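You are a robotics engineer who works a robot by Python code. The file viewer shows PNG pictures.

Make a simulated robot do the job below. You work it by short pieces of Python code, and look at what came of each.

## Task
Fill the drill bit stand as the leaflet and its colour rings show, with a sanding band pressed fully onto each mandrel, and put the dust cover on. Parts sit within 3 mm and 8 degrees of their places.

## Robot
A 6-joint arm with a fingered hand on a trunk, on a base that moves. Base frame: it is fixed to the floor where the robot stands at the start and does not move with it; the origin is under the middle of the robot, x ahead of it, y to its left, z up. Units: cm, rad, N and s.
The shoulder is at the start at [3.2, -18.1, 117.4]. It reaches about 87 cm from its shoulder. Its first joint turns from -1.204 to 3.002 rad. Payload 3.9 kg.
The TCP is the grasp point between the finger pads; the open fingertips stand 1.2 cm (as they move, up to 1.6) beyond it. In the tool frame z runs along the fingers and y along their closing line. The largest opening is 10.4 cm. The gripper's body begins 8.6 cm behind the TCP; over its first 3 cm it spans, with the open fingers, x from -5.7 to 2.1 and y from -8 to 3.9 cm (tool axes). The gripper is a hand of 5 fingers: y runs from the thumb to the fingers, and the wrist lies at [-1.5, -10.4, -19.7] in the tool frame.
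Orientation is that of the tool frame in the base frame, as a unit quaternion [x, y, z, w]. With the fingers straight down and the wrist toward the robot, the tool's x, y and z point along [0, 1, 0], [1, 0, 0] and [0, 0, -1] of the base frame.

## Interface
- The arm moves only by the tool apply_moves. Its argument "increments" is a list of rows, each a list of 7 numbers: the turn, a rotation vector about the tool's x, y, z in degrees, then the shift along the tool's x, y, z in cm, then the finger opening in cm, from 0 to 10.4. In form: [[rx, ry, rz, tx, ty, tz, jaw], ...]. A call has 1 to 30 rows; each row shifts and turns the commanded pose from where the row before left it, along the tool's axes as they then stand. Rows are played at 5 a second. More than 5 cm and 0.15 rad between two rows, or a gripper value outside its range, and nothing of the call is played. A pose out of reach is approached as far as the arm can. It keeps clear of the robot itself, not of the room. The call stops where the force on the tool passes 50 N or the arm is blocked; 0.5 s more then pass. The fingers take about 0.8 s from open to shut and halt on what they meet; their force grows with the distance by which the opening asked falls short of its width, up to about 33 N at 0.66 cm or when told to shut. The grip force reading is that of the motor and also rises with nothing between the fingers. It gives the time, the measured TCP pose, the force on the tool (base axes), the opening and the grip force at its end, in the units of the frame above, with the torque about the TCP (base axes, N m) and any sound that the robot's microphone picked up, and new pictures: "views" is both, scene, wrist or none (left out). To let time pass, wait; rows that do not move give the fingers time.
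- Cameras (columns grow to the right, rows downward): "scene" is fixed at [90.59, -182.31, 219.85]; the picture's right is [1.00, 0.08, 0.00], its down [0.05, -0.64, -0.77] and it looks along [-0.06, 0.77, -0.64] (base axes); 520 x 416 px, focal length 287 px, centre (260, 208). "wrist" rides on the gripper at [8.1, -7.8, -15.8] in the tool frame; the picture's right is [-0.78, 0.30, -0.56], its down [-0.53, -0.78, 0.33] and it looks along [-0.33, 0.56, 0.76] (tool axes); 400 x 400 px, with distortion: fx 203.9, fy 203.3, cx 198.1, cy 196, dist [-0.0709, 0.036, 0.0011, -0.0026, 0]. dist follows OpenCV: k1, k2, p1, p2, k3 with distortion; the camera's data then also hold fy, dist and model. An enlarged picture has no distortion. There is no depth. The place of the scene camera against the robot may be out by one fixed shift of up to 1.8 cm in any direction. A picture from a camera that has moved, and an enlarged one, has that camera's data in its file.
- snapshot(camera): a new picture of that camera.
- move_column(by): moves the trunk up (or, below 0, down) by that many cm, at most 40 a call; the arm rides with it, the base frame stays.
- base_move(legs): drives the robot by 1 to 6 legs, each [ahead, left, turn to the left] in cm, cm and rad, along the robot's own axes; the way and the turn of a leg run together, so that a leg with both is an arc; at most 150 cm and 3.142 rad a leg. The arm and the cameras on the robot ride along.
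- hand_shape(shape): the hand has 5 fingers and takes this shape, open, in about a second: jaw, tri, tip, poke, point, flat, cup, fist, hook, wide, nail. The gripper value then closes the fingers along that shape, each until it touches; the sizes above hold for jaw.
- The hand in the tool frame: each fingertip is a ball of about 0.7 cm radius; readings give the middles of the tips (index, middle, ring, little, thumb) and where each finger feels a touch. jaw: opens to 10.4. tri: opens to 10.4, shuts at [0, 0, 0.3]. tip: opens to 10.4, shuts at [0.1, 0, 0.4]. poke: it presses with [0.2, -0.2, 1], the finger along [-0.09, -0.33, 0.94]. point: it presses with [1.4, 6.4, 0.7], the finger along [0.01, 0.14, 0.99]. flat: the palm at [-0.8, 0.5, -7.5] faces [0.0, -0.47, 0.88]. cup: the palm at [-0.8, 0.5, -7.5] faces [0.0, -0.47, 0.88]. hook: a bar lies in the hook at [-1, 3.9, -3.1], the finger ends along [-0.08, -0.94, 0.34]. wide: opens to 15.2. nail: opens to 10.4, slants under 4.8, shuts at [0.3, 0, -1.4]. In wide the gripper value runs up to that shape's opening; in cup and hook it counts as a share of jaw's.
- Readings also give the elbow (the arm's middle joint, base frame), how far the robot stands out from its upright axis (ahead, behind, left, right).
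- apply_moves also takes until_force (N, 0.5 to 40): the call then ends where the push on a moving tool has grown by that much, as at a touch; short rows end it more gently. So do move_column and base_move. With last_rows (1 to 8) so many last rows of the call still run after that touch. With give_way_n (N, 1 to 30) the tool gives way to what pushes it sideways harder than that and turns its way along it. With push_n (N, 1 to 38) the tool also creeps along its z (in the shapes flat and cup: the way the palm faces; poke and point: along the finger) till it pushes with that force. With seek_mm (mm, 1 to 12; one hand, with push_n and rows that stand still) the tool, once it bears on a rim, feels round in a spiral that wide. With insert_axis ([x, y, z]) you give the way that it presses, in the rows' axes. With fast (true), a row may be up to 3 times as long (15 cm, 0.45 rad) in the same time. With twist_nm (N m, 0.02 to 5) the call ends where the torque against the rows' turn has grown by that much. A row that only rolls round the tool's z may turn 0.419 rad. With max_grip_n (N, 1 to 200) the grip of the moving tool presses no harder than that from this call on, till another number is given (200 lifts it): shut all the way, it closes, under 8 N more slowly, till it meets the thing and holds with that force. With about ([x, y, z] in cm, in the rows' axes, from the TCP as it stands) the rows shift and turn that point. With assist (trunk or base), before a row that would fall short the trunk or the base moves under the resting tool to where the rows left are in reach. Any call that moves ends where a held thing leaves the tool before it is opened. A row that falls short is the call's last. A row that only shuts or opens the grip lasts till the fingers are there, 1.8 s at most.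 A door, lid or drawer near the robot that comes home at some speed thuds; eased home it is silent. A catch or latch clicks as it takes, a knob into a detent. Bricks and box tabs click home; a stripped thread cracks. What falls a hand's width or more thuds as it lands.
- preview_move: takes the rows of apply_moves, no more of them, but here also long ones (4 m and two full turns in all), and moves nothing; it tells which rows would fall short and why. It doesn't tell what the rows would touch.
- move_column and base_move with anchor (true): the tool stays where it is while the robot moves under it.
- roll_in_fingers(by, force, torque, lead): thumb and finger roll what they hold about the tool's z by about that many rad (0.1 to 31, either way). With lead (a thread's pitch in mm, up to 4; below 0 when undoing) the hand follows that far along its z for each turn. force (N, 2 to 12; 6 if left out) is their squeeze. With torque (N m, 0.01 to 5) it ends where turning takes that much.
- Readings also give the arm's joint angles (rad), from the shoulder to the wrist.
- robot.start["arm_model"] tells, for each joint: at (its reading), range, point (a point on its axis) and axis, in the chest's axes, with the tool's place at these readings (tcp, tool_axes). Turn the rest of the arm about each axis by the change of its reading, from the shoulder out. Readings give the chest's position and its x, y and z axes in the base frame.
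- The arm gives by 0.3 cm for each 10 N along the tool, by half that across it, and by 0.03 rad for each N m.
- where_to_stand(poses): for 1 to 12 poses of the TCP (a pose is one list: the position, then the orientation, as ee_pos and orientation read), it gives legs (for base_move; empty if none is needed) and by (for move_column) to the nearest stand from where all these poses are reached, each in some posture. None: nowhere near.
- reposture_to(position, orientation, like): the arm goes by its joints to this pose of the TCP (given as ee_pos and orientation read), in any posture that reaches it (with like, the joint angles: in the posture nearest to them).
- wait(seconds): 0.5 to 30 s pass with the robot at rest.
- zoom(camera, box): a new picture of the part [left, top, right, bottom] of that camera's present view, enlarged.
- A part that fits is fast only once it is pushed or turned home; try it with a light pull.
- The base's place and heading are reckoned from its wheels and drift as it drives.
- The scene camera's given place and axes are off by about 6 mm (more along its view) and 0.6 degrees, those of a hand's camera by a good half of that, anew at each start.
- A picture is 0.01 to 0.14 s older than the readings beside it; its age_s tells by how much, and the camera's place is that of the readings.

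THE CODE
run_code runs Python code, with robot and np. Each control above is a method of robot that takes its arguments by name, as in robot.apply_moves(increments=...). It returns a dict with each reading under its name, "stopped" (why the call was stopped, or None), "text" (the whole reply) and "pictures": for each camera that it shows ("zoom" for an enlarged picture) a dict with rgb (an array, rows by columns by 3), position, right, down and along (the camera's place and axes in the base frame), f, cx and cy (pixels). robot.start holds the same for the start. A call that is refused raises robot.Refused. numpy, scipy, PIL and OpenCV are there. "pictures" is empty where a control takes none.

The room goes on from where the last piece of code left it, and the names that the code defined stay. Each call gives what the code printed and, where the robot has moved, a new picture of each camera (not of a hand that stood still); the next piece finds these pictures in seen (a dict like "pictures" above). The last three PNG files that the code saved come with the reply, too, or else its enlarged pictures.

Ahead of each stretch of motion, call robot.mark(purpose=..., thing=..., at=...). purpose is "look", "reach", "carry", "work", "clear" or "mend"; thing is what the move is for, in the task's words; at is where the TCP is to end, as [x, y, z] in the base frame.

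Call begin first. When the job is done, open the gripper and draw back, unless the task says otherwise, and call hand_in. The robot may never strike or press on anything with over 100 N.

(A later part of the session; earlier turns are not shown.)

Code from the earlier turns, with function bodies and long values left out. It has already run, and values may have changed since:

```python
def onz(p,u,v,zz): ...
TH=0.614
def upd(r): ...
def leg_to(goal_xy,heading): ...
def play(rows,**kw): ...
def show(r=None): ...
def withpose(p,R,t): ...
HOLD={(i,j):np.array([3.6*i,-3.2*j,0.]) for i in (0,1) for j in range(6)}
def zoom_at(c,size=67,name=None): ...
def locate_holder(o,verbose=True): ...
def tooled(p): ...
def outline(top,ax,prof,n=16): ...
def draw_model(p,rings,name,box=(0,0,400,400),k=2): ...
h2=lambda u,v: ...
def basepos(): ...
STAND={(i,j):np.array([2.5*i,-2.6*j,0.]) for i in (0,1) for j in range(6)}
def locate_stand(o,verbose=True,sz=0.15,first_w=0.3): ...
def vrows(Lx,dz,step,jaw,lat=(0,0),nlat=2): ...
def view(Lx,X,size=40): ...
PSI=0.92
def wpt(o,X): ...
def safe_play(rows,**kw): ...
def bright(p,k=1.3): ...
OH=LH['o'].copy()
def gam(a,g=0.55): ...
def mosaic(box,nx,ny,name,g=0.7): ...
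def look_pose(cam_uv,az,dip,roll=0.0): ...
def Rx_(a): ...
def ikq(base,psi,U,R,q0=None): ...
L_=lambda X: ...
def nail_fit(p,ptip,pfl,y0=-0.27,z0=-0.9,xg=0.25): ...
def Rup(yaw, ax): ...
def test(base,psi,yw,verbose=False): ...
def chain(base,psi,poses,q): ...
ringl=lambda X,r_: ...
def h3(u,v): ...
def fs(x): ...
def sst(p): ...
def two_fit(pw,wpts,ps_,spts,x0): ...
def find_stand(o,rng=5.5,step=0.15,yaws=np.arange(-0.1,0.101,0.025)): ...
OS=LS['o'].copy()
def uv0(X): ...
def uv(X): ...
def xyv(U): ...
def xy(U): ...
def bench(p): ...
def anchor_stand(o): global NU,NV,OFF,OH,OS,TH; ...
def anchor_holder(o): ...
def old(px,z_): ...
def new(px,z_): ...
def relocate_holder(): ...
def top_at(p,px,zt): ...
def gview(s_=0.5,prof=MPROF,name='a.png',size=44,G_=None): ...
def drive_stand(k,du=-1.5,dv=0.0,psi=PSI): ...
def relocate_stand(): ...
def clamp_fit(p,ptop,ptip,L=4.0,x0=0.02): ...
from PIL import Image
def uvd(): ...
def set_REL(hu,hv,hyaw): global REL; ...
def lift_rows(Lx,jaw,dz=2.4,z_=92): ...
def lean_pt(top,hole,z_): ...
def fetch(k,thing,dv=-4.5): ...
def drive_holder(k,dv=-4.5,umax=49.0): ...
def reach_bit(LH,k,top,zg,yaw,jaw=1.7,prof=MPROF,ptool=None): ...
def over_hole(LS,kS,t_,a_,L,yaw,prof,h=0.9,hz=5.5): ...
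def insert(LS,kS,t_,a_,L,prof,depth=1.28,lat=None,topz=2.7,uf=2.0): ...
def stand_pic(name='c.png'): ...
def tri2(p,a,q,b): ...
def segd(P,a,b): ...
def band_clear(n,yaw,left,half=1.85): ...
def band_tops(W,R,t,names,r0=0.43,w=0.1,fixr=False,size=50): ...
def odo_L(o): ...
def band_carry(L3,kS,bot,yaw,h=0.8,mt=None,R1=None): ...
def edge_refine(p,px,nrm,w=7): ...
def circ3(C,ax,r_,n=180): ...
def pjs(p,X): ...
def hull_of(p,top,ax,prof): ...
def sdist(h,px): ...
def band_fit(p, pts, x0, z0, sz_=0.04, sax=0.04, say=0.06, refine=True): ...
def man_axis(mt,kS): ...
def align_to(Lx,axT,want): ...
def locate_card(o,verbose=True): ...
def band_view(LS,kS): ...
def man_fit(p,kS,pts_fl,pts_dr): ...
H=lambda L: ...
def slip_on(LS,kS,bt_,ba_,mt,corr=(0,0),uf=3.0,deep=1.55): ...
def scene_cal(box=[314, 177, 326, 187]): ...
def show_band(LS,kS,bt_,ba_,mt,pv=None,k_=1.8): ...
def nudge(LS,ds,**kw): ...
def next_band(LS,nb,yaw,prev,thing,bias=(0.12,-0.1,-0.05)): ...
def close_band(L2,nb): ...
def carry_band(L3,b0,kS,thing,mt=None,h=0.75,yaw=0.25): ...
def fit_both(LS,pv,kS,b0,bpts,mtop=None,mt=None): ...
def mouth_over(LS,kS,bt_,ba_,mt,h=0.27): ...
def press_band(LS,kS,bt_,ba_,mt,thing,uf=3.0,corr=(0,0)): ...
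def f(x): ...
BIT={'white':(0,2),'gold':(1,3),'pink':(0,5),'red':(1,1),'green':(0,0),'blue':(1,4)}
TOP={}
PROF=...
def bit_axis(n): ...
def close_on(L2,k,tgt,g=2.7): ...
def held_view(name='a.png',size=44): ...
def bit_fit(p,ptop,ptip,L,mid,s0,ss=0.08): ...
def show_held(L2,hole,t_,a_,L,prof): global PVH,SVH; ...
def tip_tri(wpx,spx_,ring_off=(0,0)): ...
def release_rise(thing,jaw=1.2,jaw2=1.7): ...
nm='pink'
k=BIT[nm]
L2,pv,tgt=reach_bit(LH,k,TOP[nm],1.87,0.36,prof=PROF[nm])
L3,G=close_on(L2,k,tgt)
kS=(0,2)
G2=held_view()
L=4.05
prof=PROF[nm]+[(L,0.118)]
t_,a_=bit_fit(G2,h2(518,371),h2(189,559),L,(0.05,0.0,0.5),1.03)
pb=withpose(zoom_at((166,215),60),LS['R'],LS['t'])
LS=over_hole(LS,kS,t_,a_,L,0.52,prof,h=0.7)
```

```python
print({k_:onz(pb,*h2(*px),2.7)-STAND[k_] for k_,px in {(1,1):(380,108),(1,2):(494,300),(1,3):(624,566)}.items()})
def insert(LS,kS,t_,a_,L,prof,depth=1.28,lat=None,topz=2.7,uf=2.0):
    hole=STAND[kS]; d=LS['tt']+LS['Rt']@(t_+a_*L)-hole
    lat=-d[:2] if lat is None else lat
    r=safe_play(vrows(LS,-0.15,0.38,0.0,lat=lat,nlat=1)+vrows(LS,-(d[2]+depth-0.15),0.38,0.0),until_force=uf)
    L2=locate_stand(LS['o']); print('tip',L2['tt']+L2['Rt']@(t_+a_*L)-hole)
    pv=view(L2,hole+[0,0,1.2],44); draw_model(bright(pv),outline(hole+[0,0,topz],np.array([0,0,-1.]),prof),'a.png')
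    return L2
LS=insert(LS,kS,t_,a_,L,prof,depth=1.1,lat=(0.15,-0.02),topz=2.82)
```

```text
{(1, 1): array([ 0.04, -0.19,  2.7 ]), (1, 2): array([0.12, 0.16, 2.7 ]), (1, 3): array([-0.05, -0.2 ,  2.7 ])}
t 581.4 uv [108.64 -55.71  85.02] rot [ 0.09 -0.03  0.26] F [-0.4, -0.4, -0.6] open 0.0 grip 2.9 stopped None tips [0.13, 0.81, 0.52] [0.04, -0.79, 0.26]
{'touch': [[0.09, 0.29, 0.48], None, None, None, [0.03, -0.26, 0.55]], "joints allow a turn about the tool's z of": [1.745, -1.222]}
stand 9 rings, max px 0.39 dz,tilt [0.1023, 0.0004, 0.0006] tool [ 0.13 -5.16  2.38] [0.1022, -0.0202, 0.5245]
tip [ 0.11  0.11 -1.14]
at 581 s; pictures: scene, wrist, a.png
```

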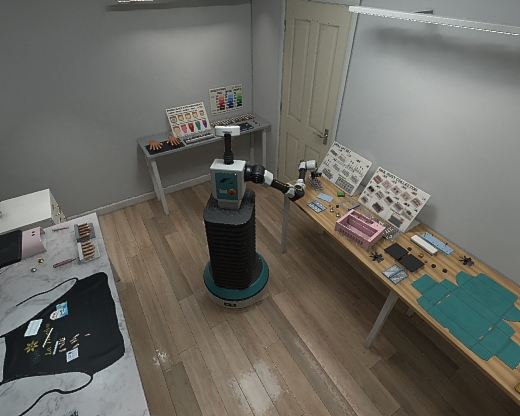

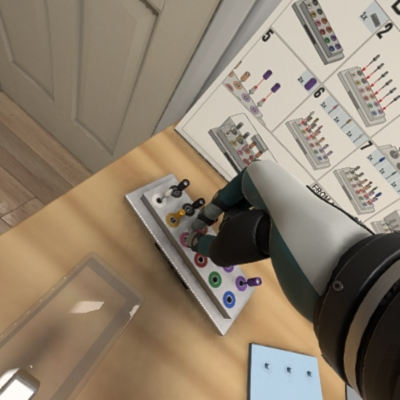

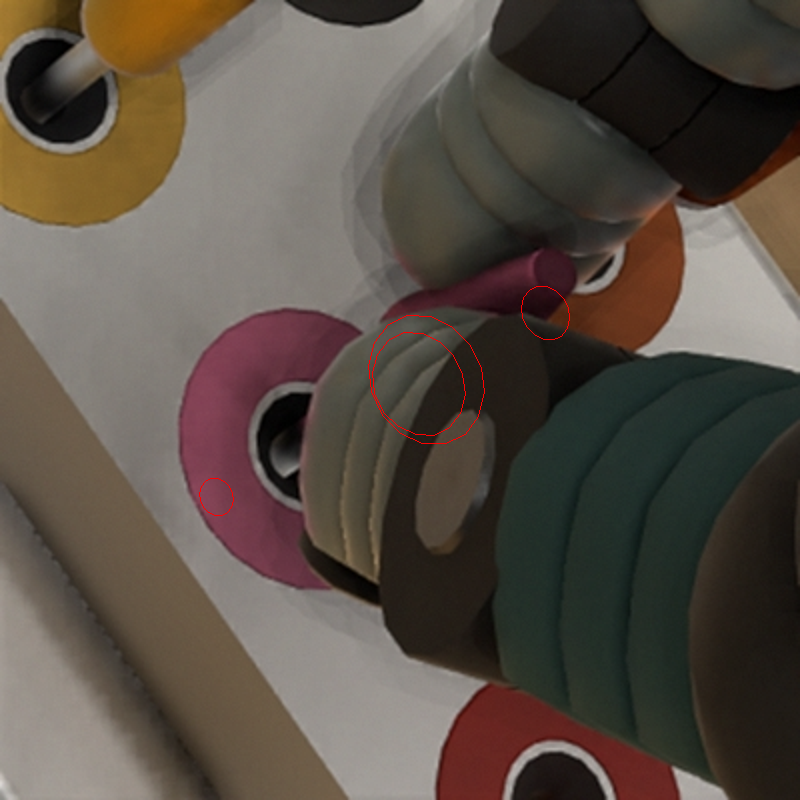

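```python
r=release_rise('pink bit')
nm='red'; k=BIT[nm]
LH,pv=fetch(k,'red bit',dv=-4.0)
draw_model(bright(pv,1.2),outline(TOP[nm],bit_axis(nm),PROF[nm],n=24),'a.png'); stand_pic()
```

```text
t 583.9 uv [107.81 -58.74  95.42] rot [0.   0.   0.33] F [-0.5, -0.6, -0.5] open 1.46 grip 0.1 stopped None tips [0.0, 1.57, 0.43] [0.05, -1.61, 0.3]
{"joints allow a turn about the tool's z of": [1.92, -1.222]}
t 591.4 uv [ 127.97 -149.97   95.34] rot [0.   0.   0.38] F [0.1, 0.0, -0.1] open 1.46 grip 0.0 stopped None tips [0.0, 1.57, 0.43] [0.05, -1.61, 0.3]
base (array([  50.52, -152.97]), np.float64(0.93))
holder 10 holes, max px 0.07 dz,tilt [-0.0431, -0.0018, -0.0001] tool [-2.22 -4.22 13.71] [0.0056, 0.0011, 0.4076]
score 6.44 holder moved in odometry by [-1.62 -1.57] -0.013
base (array([  52.25, -152.44]), np.float64(0.943))
at 591 s; pictures: scene, wrist, a.png, c.png
```

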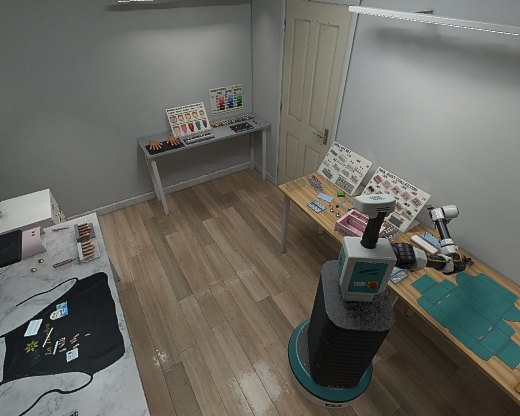

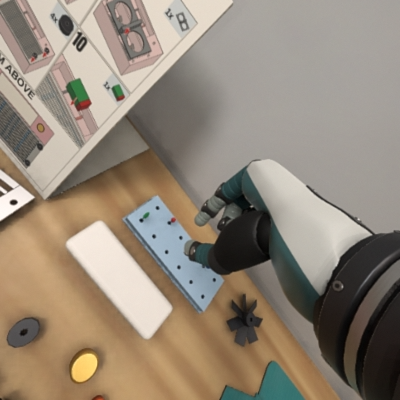

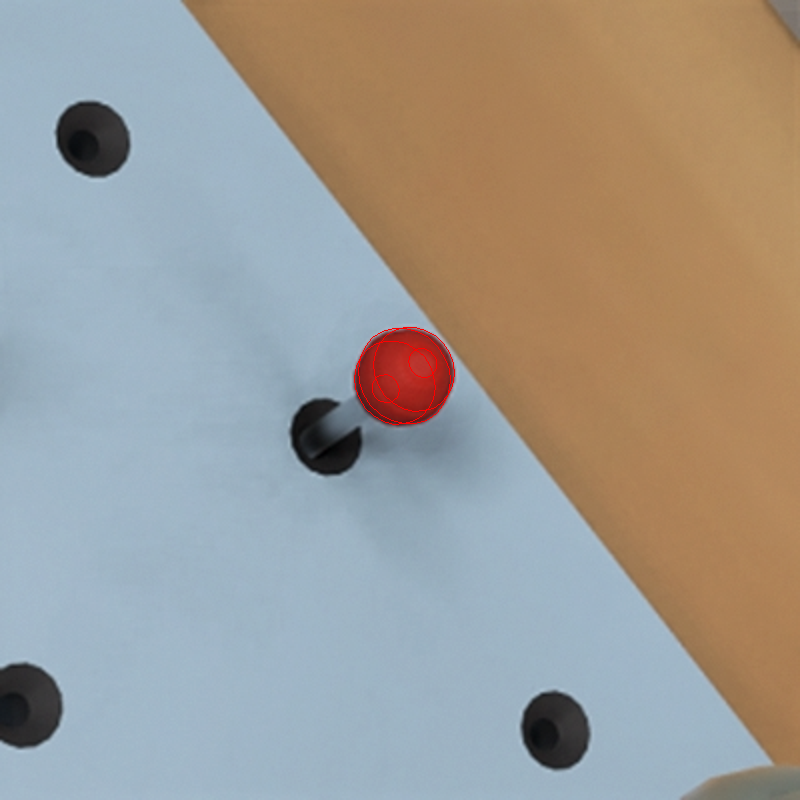

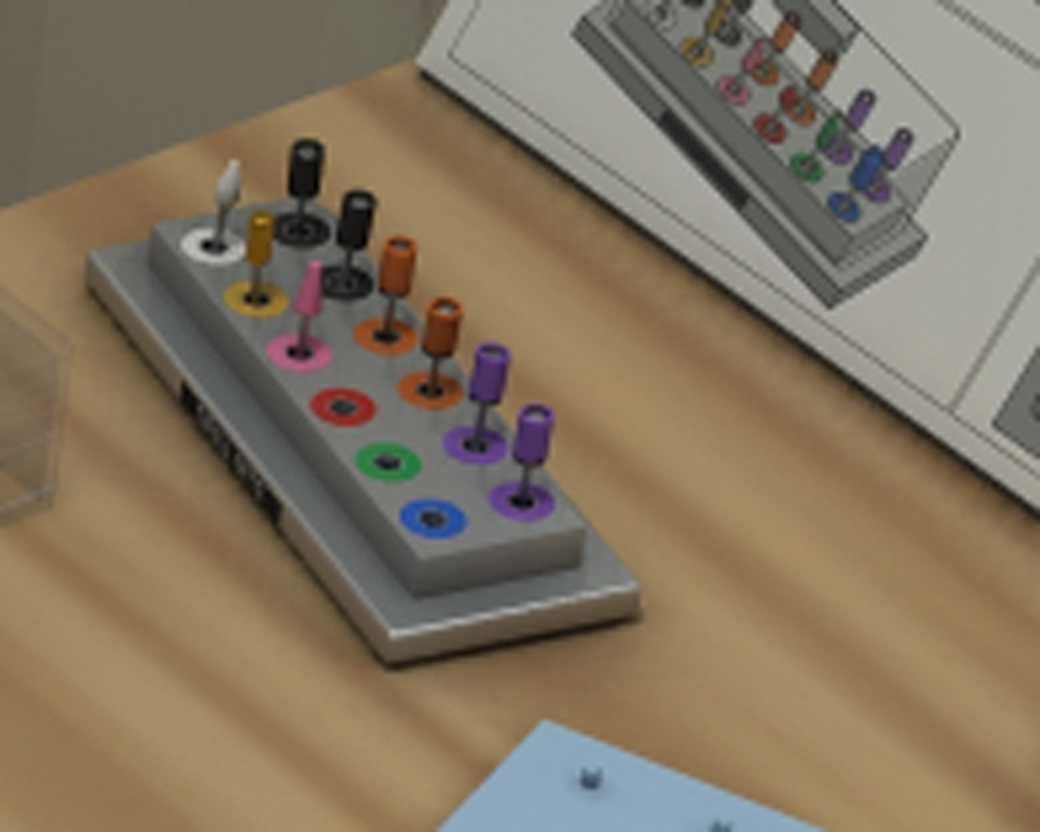

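```python
L2,pv,tgt=reach_bit(LH,k,TOP[nm],1.84,0.42,prof=PROF[nm])
```

```text
lean [-0.14  0.17  1.86]
t 594.0 uv [ 135.39 -147.51   83.96] rot [-0.   0.   0.4] F [0.2, -0.1, 0.5] open 1.47 grip 0.1 stopped None tips [0.0, 1.57, 0.43] [0.05, -1.61, 0.3]
{"joints allow a turn about the tool's z of": [1.222, -0.698]}
holder 11 holes, max px 0.11 dz,tilt [-0.117, -0.0006, 0.0006] tool [ 3.51 -3.11  2.16] [0.0003, 0.0001, 0.4162]
grip point off (tool axes) [ 0.02 -0.01 -0.03]
[0.0, 1.57, 0.43] [0.05, -1.61, 0.3]
at 594 s; pictures: scene, wrist, a.png
```

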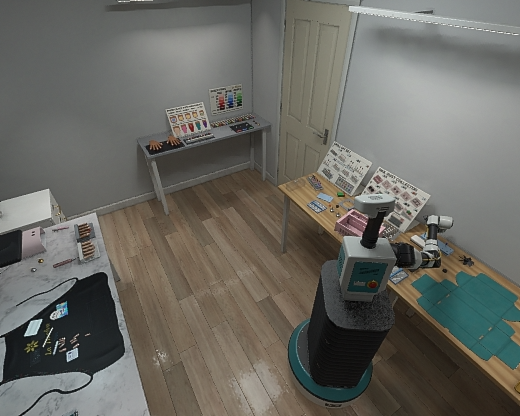

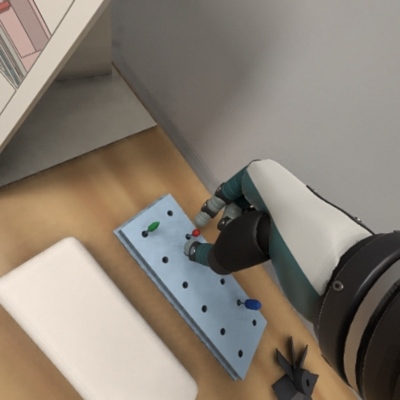

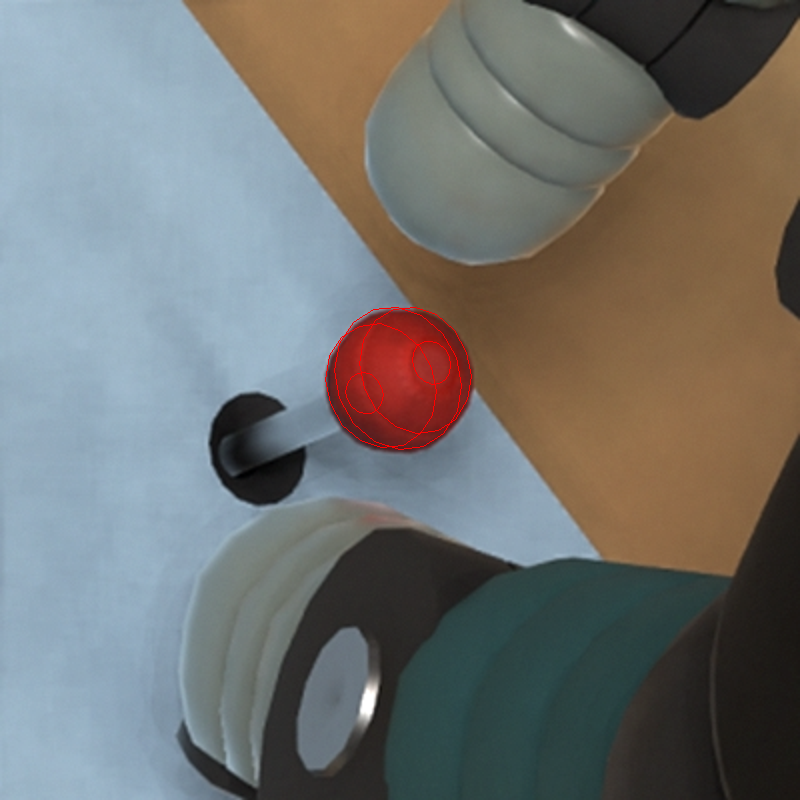

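```python
r=play([[0,0,0,0,0,0,1.15],[0,0,0,0,0,0,0.0],[0,0,0,0,0,0,0.0]],max_grip_n=2.6); show(r)
L3=locate_holder(L2['o']); tc=r['touch']; G=0.5*(np.array(tc[0])+np.array(tc[4])); zg=(L3['tt']+L3['Rt']@G)[2]; print(G,zg,'ball centre z in tool',L3['tt'][2]-1.86); G0=held_view('b.png')
```

```text
t 595.4 uv [ 135.42 -147.48   84.01] rot [-0.  -0.   0.4] F [0.3, 0.0, 2.0] open 0.0 grip 3.2 stopped None tips [0.07, 0.97, 0.49] [-0.06, -0.92, 0.36]
{'mean force': [-0.15, -0.13, 0.41], 'touch': [[-0.01, 0.55, 0.42], None, None, None, [-0.05, -0.3, 0.47]], "joints allow a turn about the tool's z of": [1.222, -0.698]}
holder 12 holes, max px 0.14 dz,tilt [-0.1634, -0.0005, 0.0001] tool [ 3.55 -3.09  2.21] [0.0006, -0.0005, 0.4163]
[-0.03  0.13  0.44] 1.7675766070379189 ball centre z in tool 0.35251374913155975
at 595 s; pictures: scene, wrist, b.png
```

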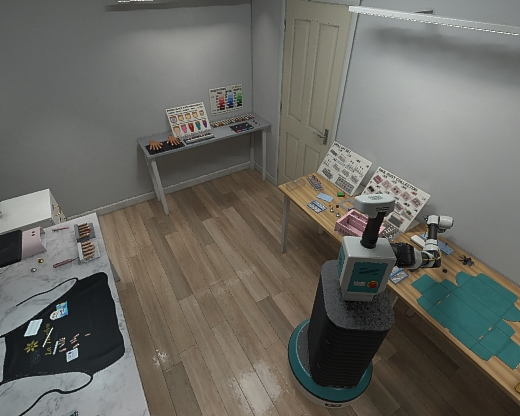

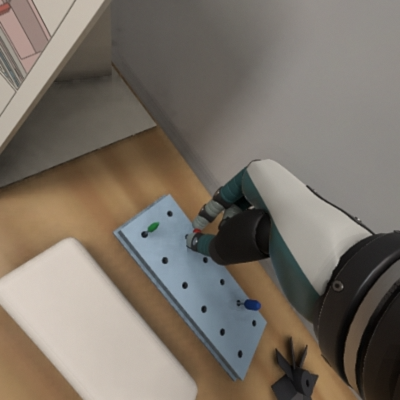

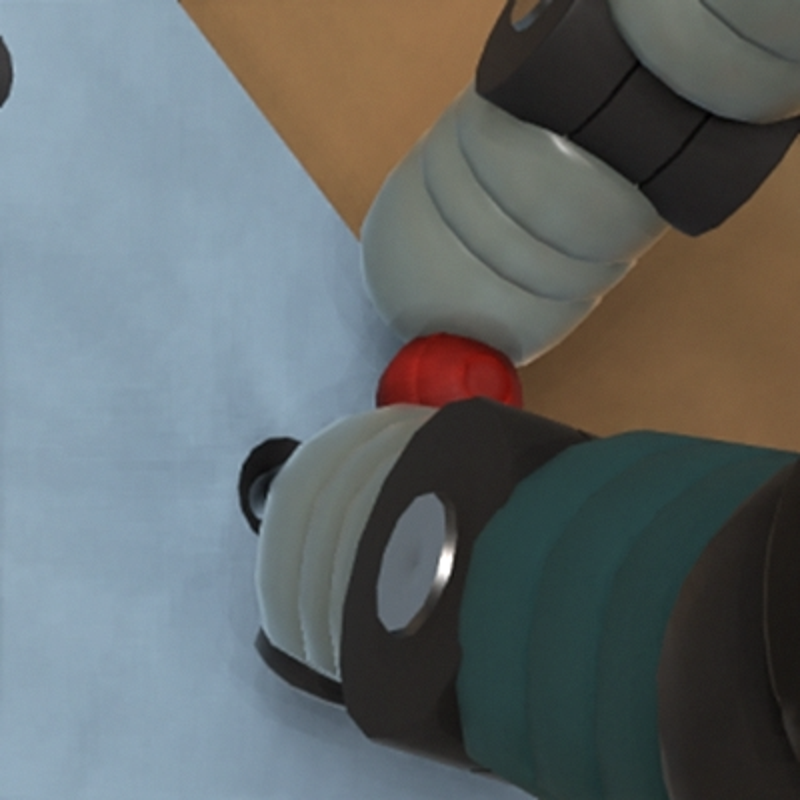

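```python
print('ball',onz(G0,*h2(450,405),0.35))
kS=(0,3)
robot.mark(purpose='carry',thing='red bit',at=[float(x) for x in wpt(OS,STAND[kS]+[0,0,2.3])])
r=safe_play(lift_rows(L3,0.0,dz=1.8)); G1=held_view()
```

```text
ball [-0.    0.11  0.35]
t 597.6 uv [ 129.26 -148.63   91.97] rot [-0.   0.   0.4] F [0.4, 0.6, -0.3] open 0.19 grip 2.6 stopped None tips [0.07, 0.97, 0.49] [0.09, -0.85, 0.33]
{'touch': [[-0.02, 0.47, 0.52], None, None, None, [0.06, -0.26, 0.54]], "joints allow a turn about the tool's z of": [1.92, -1.396]}
at 598 s; pictures: scene, wrist, a.png
```

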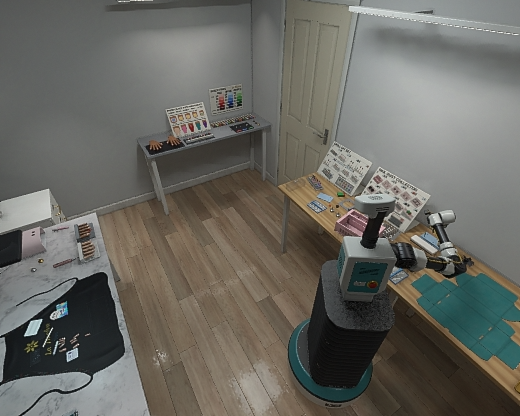

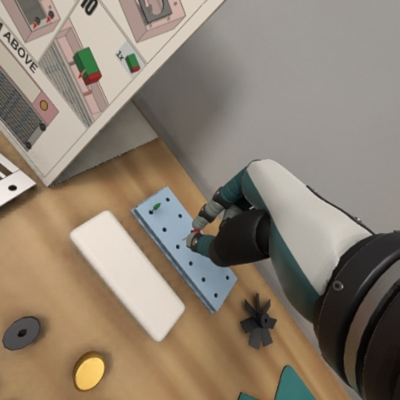

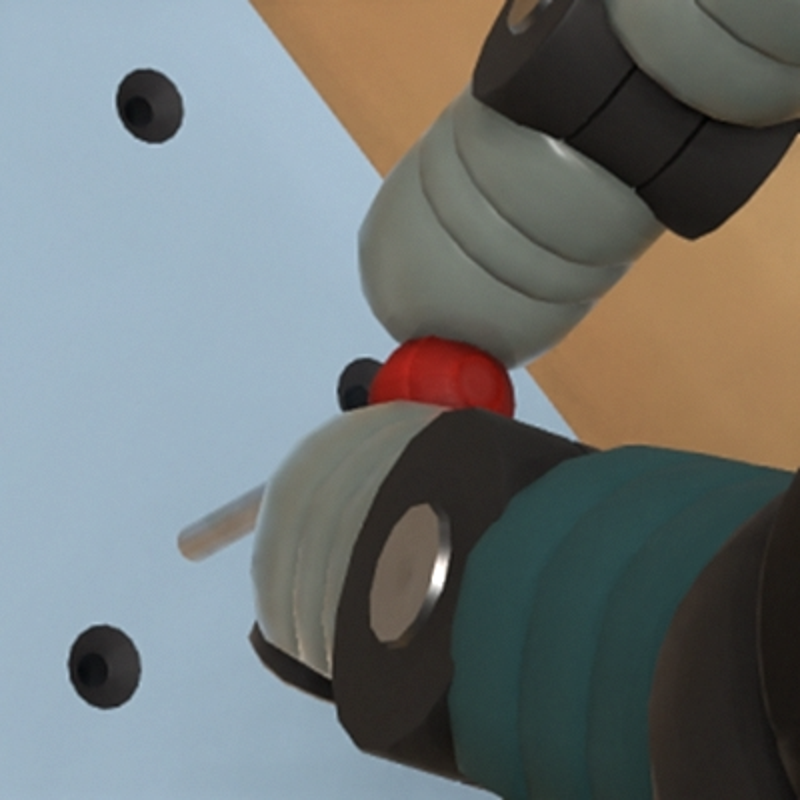

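```python
P0=tooled(zoom_at((194,232),24))
r=upd(robot.wait(seconds=2.0)); show(r)
P1=tooled(zoom_at((194,232),24))
Image.fromarray(np.hstack([bright(P0,1.3)['rgb'],bright(P1,1.3)['rgb']])).resize((1400,700),Image.BICUBIC).save('a.png')
def redbox(p):
    im=p['rgb'].astype(float); m=(im[...,0]>1.8*im[...,1])&(im[...,0]>50); ys,xs=np.nonzero(m); return xs.min(),xs.max(),ys.min(),round(xs.mean(),1),round(ys.mean(),1)
print(redbox(P0),redbox(P1))
```

```text
t 599.6 uv [ 129.24 -148.67   91.99] rot [-0.   0.   0.4] F [-0.3, 0.6, 0.7] open 0.19 grip 2.6 stopped None tips [0.07, 0.97, 0.49] [0.09, -0.85, 0.33]
{'mean force': [0.06, -0.17, 0.11], 'touch': [[-0.05, 0.52, 0.51], None, None, None, [0.04, -0.35, 0.52]]}
(np.int64(174), np.int64(295), np.int64(148), np.float64(236.7), np.float64(182.2)) (np.int64(174), np.int64(295), np.int64(148), np.float64(237.0), np.float64(182.1))
at 600 s; pictures: scene, wrist, a.png
```

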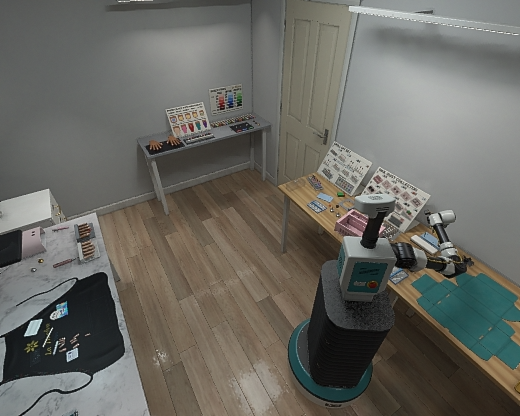

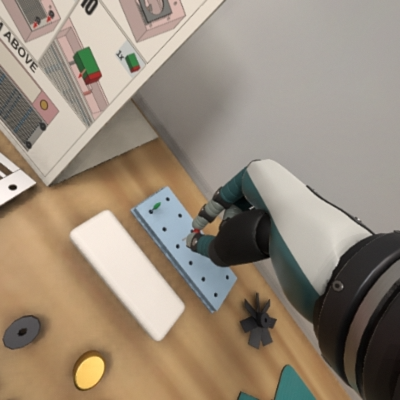

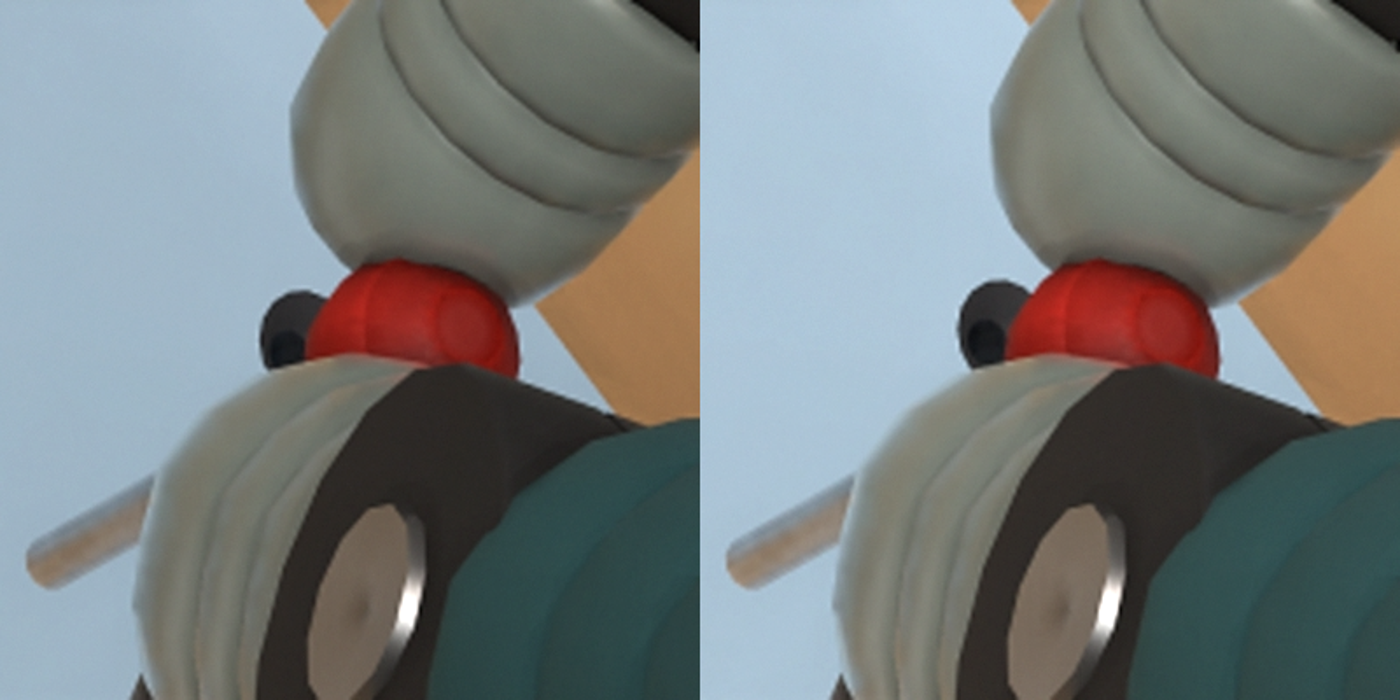

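```python
r=drive_stand(kS,du=-1.0,dv=1.0,psi=PSI-0.01)
LS=relocate_stand(); G2=held_view()
```

```text
t 605.0 uv [109.02 -59.9   91.97] rot [-0.    0.    0.34] F [-0.6, -0.8, -0.5] open 0.02 grip 2.5 stopped None tips [0.16, 1.01, 0.36] [0.02, -0.83, 0.33]
{'touch': [[0.01, 0.56, 0.52], None, None, None, [0.06, -0.3, 0.48]]}
base (array([ 31.87, -58.83]), np.float64(0.882))
stand 12 rings, max px 0.13 dz,tilt [0.0267, -0.0009, 0.0005] tool [-0.73 -9.2   9.32] [-0.0, -0.0013, 0.6174]
score 0.64 stand moved in odometry by [ 2.11 -0.62] -0.012
base (array([ 29.86, -59.15]), np.float64(0.894))
at 605 s; pictures: scene, wrist, a.png
```

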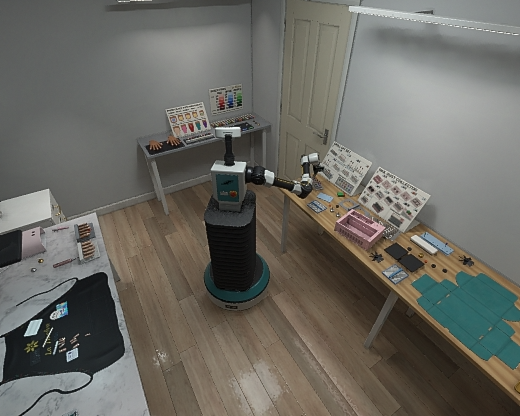

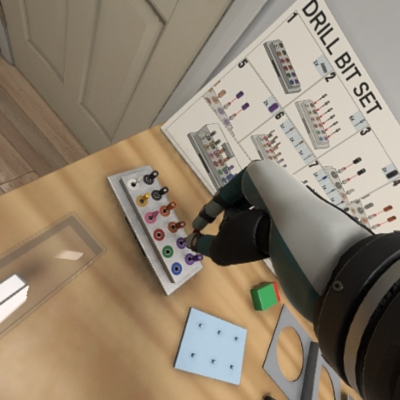

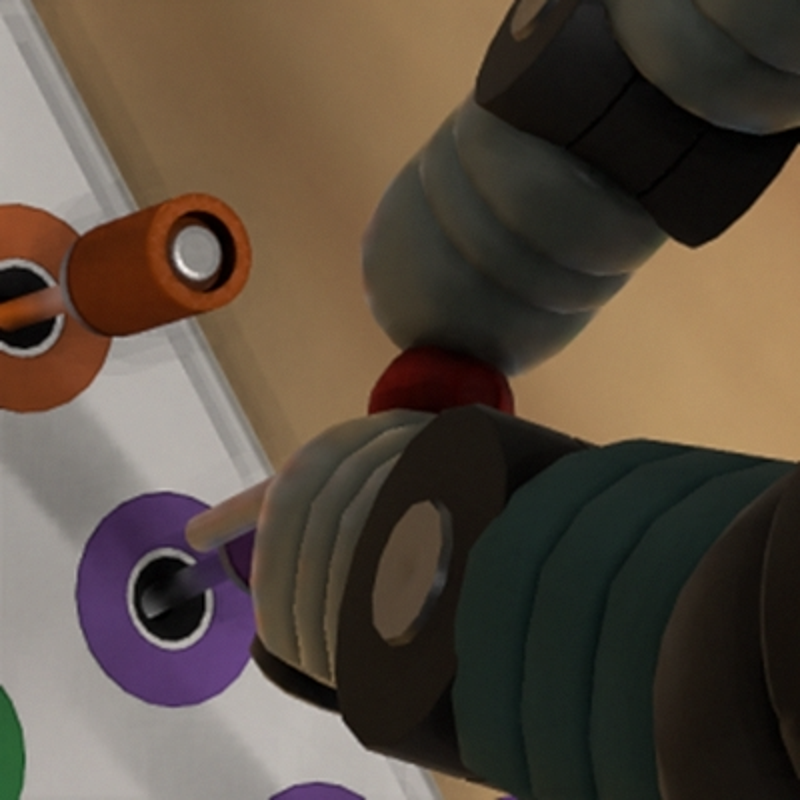

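```python
L=3.08; prof=PROF[nm]+[(L,0.118)]
t_,a_=bit_fit(G2,h2(441,417),h2(201,534),L,(0.03,0.1,0.47),0.0,ss=0.06)
LS=over_hole(LS,kS,t_,a_,L,0.48,prof,h=0.7)
```

```text
top [-0.04  0.08  0.47] axis [-0.08 -0.01  1.  ] tip [-0.28  0.06  3.54] [ 0.  -0.1 -0.  -0.  -0.6 -0.4 -0.  -0.5 -0.1]
[[-0.17, -0.8, 5.15], [-0.01, -0.23, 3.5], [-0.01, -0.02, 1.76], [-0.0, 0.0, 0.7]]
t 606.1 uv [107.9  -58.2   87.03] rot [0.08 0.   0.22] F [0.4, -0.9, -0.5] open 0.02 grip 2.4 stopped None tips [0.16, 1.01, 0.36] [0.02, -0.83, 0.33]
{'touch': [[-0.01, 0.51, 0.45], None, None, None, [0.06, -0.29, 0.5]], "joints allow a turn about the tool's z of": [1.745, -1.222]}
stand 9 rings, max px 0.28 dz,tilt [0.077, -0.0002, 0.0001] tool [-0.06 -7.83  4.37] [0.0819, 0.0145, 0.4834]
tip [0.01 0.01 0.82] axis [-0.  0. -1.]
at 606 s; pictures: scene, wrist, a.png, c.png
```

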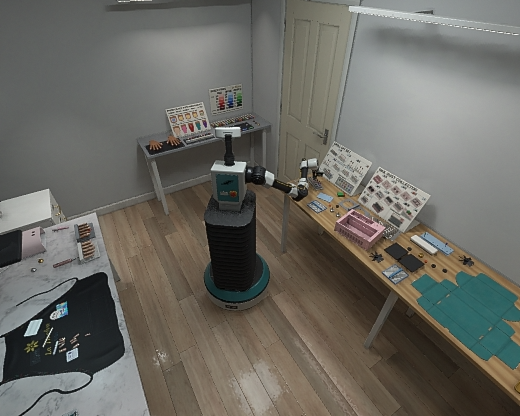

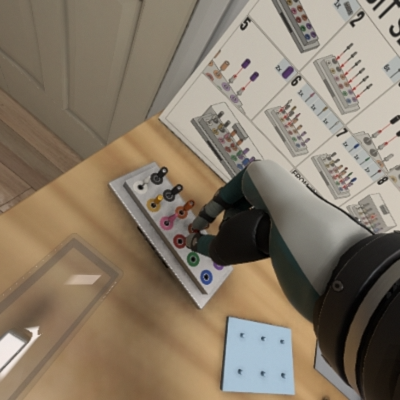

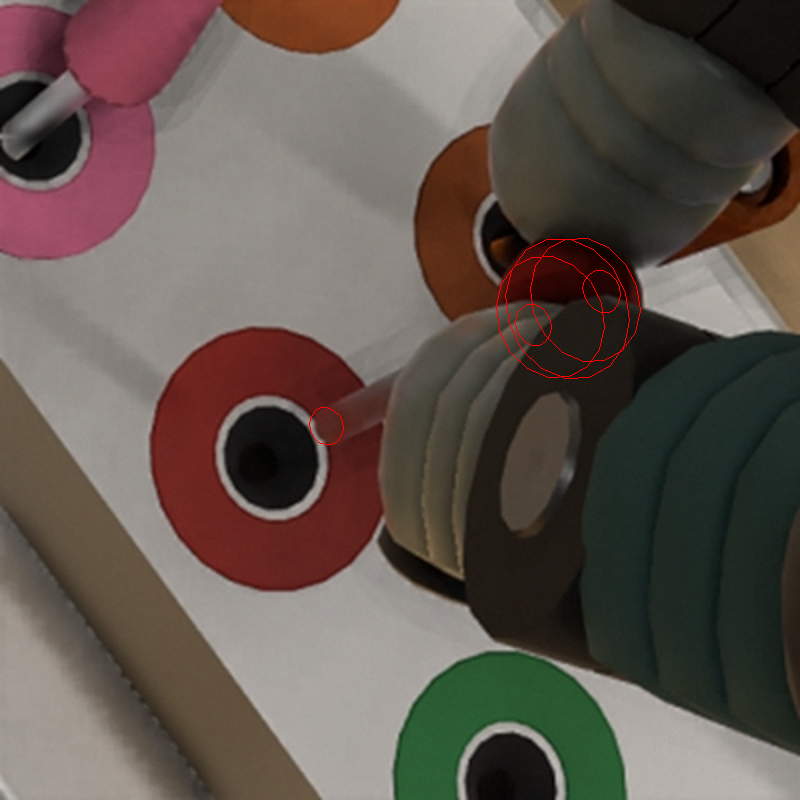

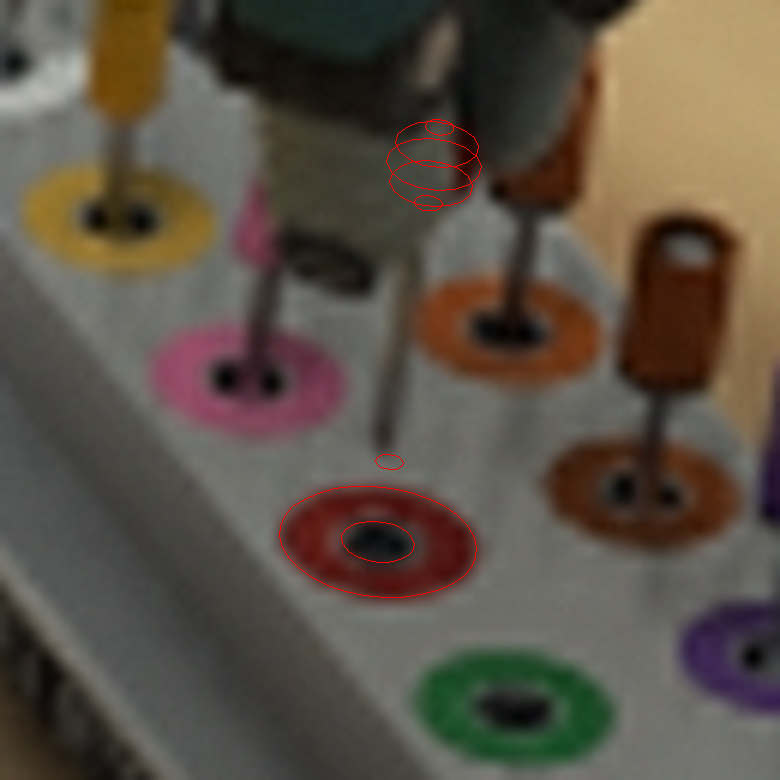

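```python
X=tip_tri((327,426),(383,446),(1,1))
tipT=LS['Rt'].T@(X-LS['tt']); print(tipT); L=np.linalg.norm(tipT-t_); a_=(tipT-t_)/L
LS=insert(LS,kS,t_,a_,L,prof,depth=1.0,lat=-0.6*(X-STAND[kS])[:2],topz=1.83)
```

```text
tip [-0.08  0.03  1.  ] gap 0.007
[-0.21 -0.01  3.37]
t 607.7 uv [108.02 -58.26  84.97] rot [0.08 0.   0.22] F [0.9, 0.5, -0.3] open 0.02 grip 2.4 stopped None tips [0.16, 1.01, 0.36] [0.02, -0.83, 0.33]
{'touch': [[0.1, 0.52, 0.45], None, None, None, [0.07, -0.34, 0.53]], "joints allow a turn about the tool's z of": [1.571, -1.222]}
stand 9 rings, max px 0.24 dz,tilt [-0.0136, -0.0003, 0.0016] tool [-0.04 -7.88  2.23] [0.0814, 0.0155, 0.4837]
tip [-0.07 -0.02 -1.15]
at 608 s; pictures: scene, wrist, a.png
```

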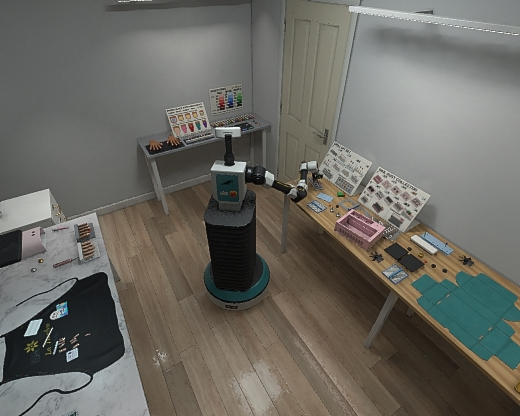

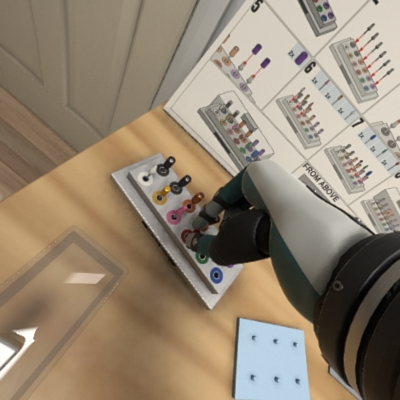

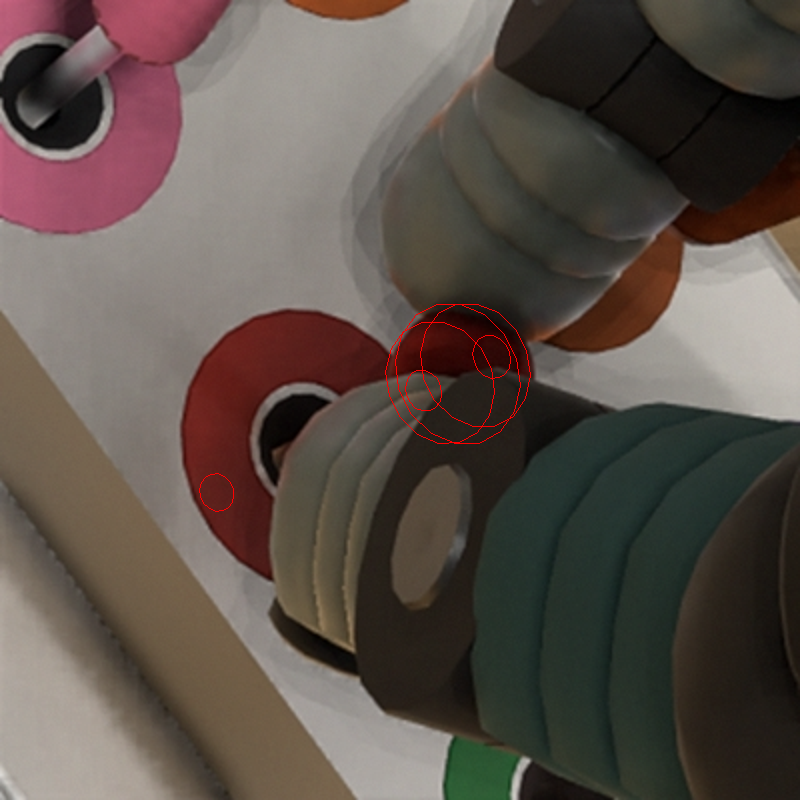

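```python
r=release_rise('red bit')
nm='green'; k=BIT[nm]
def drive_holder(k,dv=-4.5,umax=48.0):
    U=uv(wpt(OH,HOLD[k])); g=xy([min(U[0]-84,umax),U[1]+dv,0])
    r=upd(robot.base_move(legs=[leg_to(g,TH+PSI-0.015)])); show(r); print('base',basepos()); return r
LH,pv=fetch(k,'green bit',dv=-6.0)
draw_model(bright(pv,1.2),outline(TOP[nm],bit_axis(nm),PROF[nm],n=24),'a.png'); stand_pic()
```

```text
t 610.3 uv [106.75 -59.08  94.91] rot [-0.    0.    0.35] F [-0.6, 0.1, 1.1] open 1.57 grip 0.0 stopped None tips [0.15, 1.54, 0.41] [-0.01, -1.63, 0.33]
{"joints allow a turn about the tool's z of": [1.92, -1.396]}
t 617.4 uv [ 124.57 -151.19   94.89] rot [0.   0.   0.34] F [0.2, -0.6, 0.1] open 1.57 grip 0.1 stopped None tips [0.15, 1.54, 0.41] [-0.01, -1.63, 0.33]
base (array([  47.91, -150.97]), np.float64(0.878))
holder 8 holes, max px 0.08 dz,tilt [-0.0234, 0.0003, 0.0008] tool [-5.25 -5.25 13.26] [0.0018, 0.0012, 0.3699]
score 4.82 holder moved in odometry by [-1.94 -1.83] -0.012
base (array([  49.92, -150.14]), np.float64(0.89))
at 617 s; pictures: scene, wrist, a.png, c.png
```

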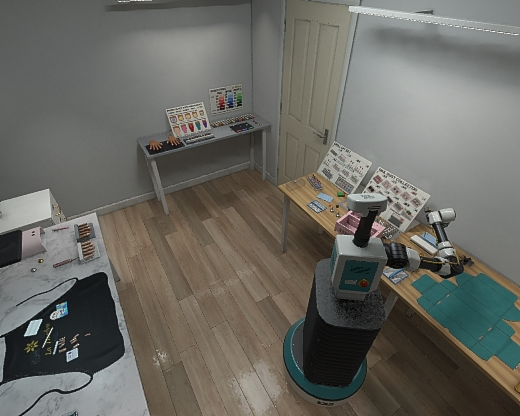

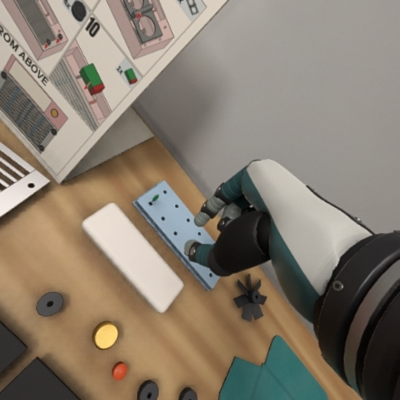

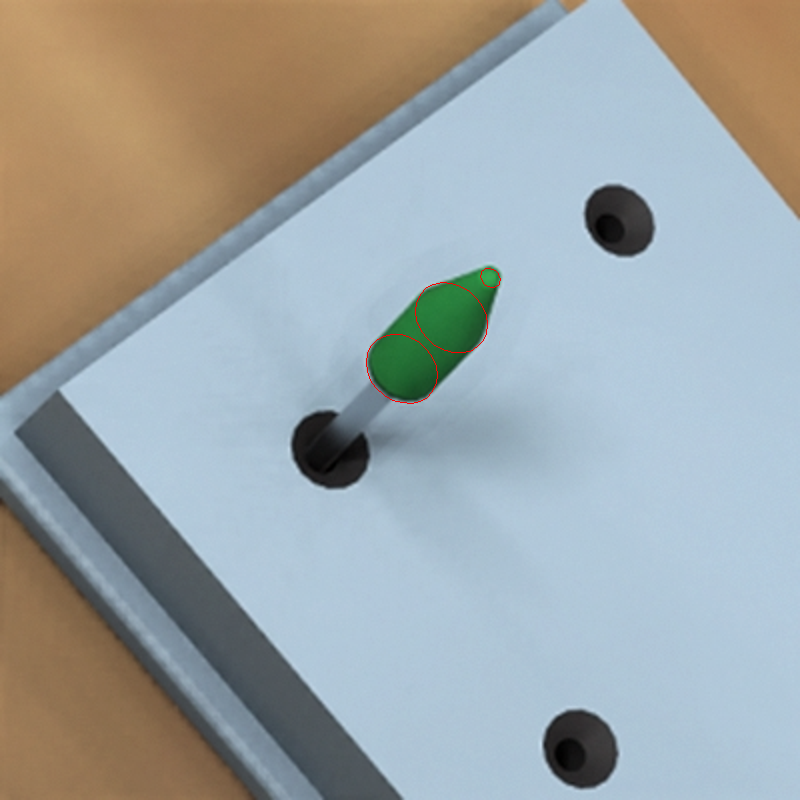

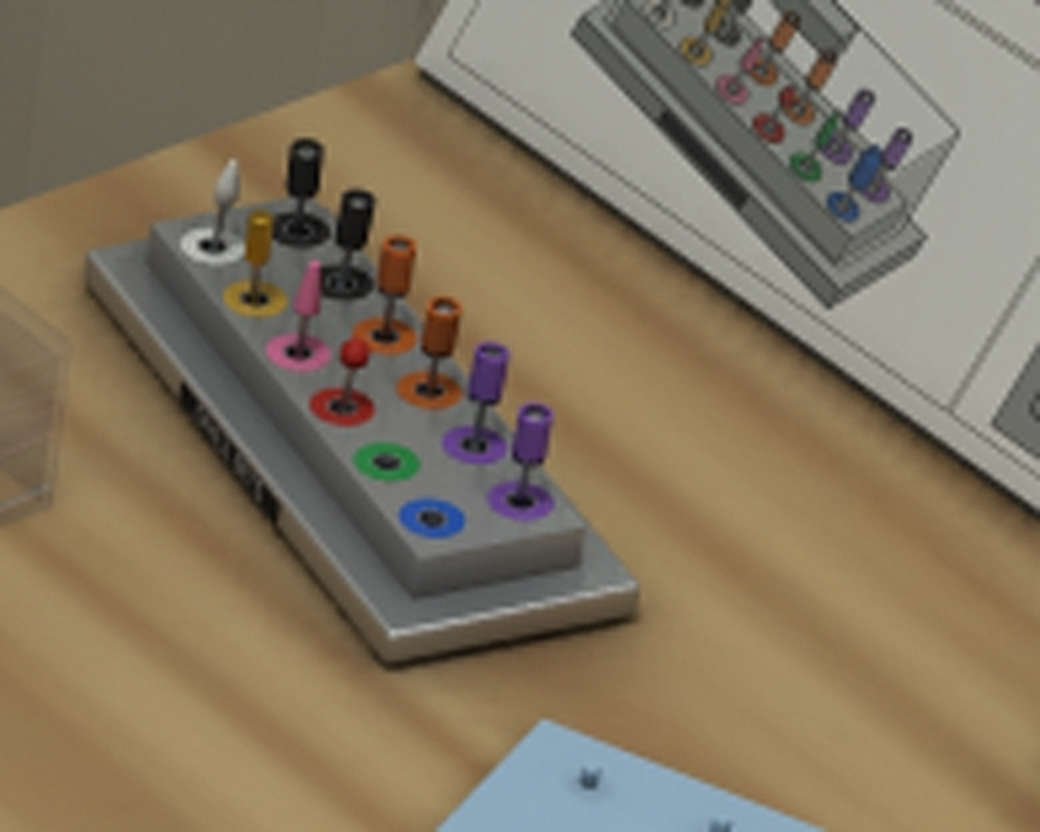

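```python
L2,pv,tgt=reach_bit(LH,k,TOP[nm],2.0,0.4,prof=PROF[nm])
```

```text
lean [0.28 0.25 3.11]
t 619.3 uv [ 132.15 -144.04   83.87] rot [-0.01  0.    0.38] F [0.3, -0.5, 0.1] open 1.57 grip 0.0 stopped None tips [0.15, 1.54, 0.41] [-0.01, -1.63, 0.33]
{"joints allow a turn about the tool's z of": [1.222, -0.698]}
holder 7 holes, max px 0.09 dz,tilt [-0.0914, -0.0004, 0.0009] tool [0.3  0.19 2.21] [-0.0042, 0.0036, 0.3954]
grip point off (tool axes) [-0.05 -0.1  -0.14]
[0.15, 1.54, 0.41] [-0.01, -1.63, 0.33]
at 619 s; pictures: scene, wrist, a.png
```

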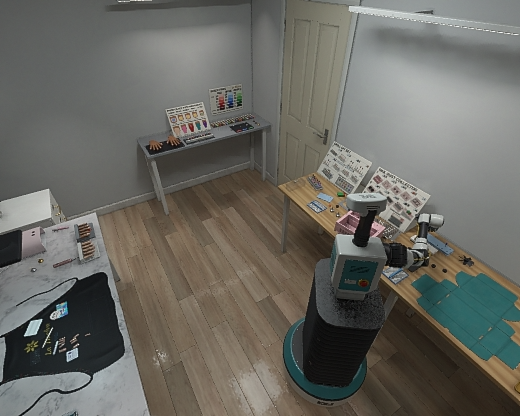

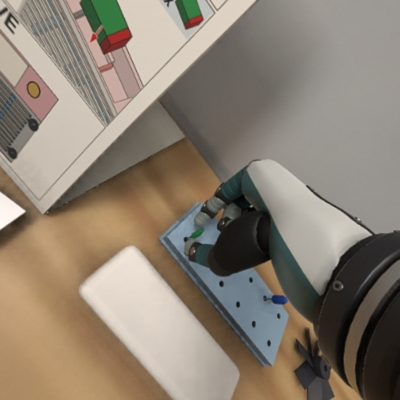

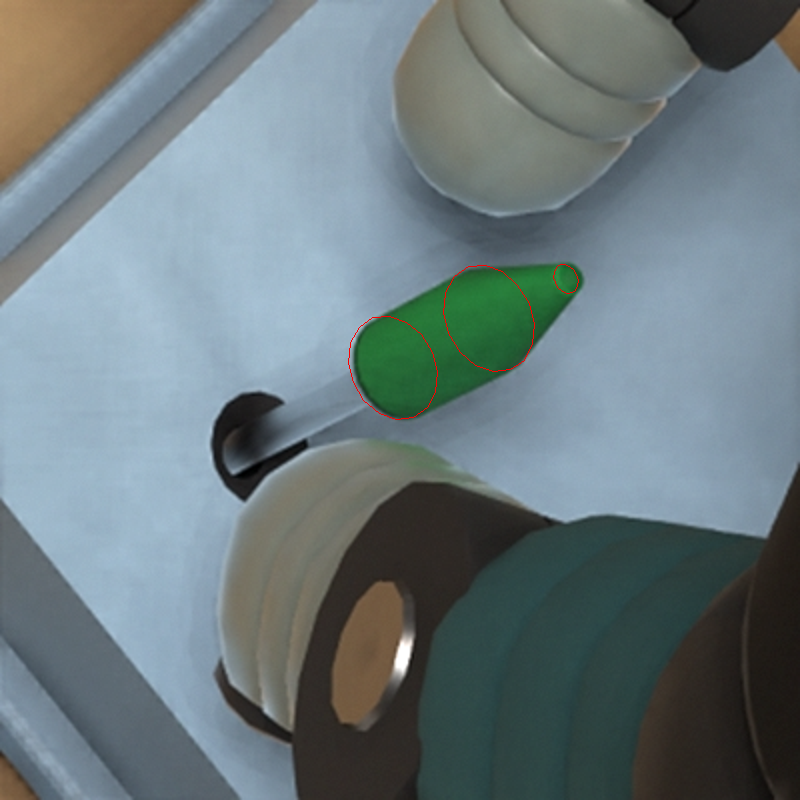

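```python
L3,G=close_on(L2,k,tgt); G0=held_view('b.png'); zg=(L3['tt']+L3['Rt']@G)[2]
kS=(0,4)
if abs(G[0]-0.05)<0.12:
    robot.mark(purpose='carry',thing='green bit',at=[float(x) for x in wpt(OS,STAND[kS]+[0,0,2.3])])
    r=safe_play(lift_rows(L3,0.0,dz=1.8)); G1=held_view()
```

```text
t 621.0 uv [ 132.17 -144.11   84.  ] rot [-0.01  0.    0.38] F [-0.7, 0.1, 0.9] open 0.0 grip 2.7 stopped None tips [0.17, 0.67, 0.52] [-0.05, -1.04, 0.29]
{'mean force': [0.16, 0.06, 0.35], 'touch': [[-0.02, 0.16, 0.47], None, None, None, [-0.09, -0.43, 0.42]], "joints allow a turn about the tool's z of": [1.222, -0.698]}
holder 9 holes, max px 0.15 dz,tilt [0.002, -0.0016, 0.0008] tool [0.19 0.16 2.34] [-0.0034, 0.0027, 0.3953]
hole in tool [-0.07 -0.23  2.34] grip [-0.06 -0.14  0.44] at height 1.895235684532887
t 623.1 uv [ 127.04 -150.33   92.29] rot [-0.    0.    0.36] F [0.4, 0.5, -0.7] open 0.0 grip 2.5 stopped None tips [0.09, 0.61, 0.44] [-0.05, -1.04, 0.29]
{'touch': [[-0.02, 0.1, 0.43], None, None, None, [-0.1, -0.38, 0.5]], "joints allow a turn about the tool's z of": [1.92, -1.396]}
at 623 s; pictures: scene, wrist, b.png, a.png
```

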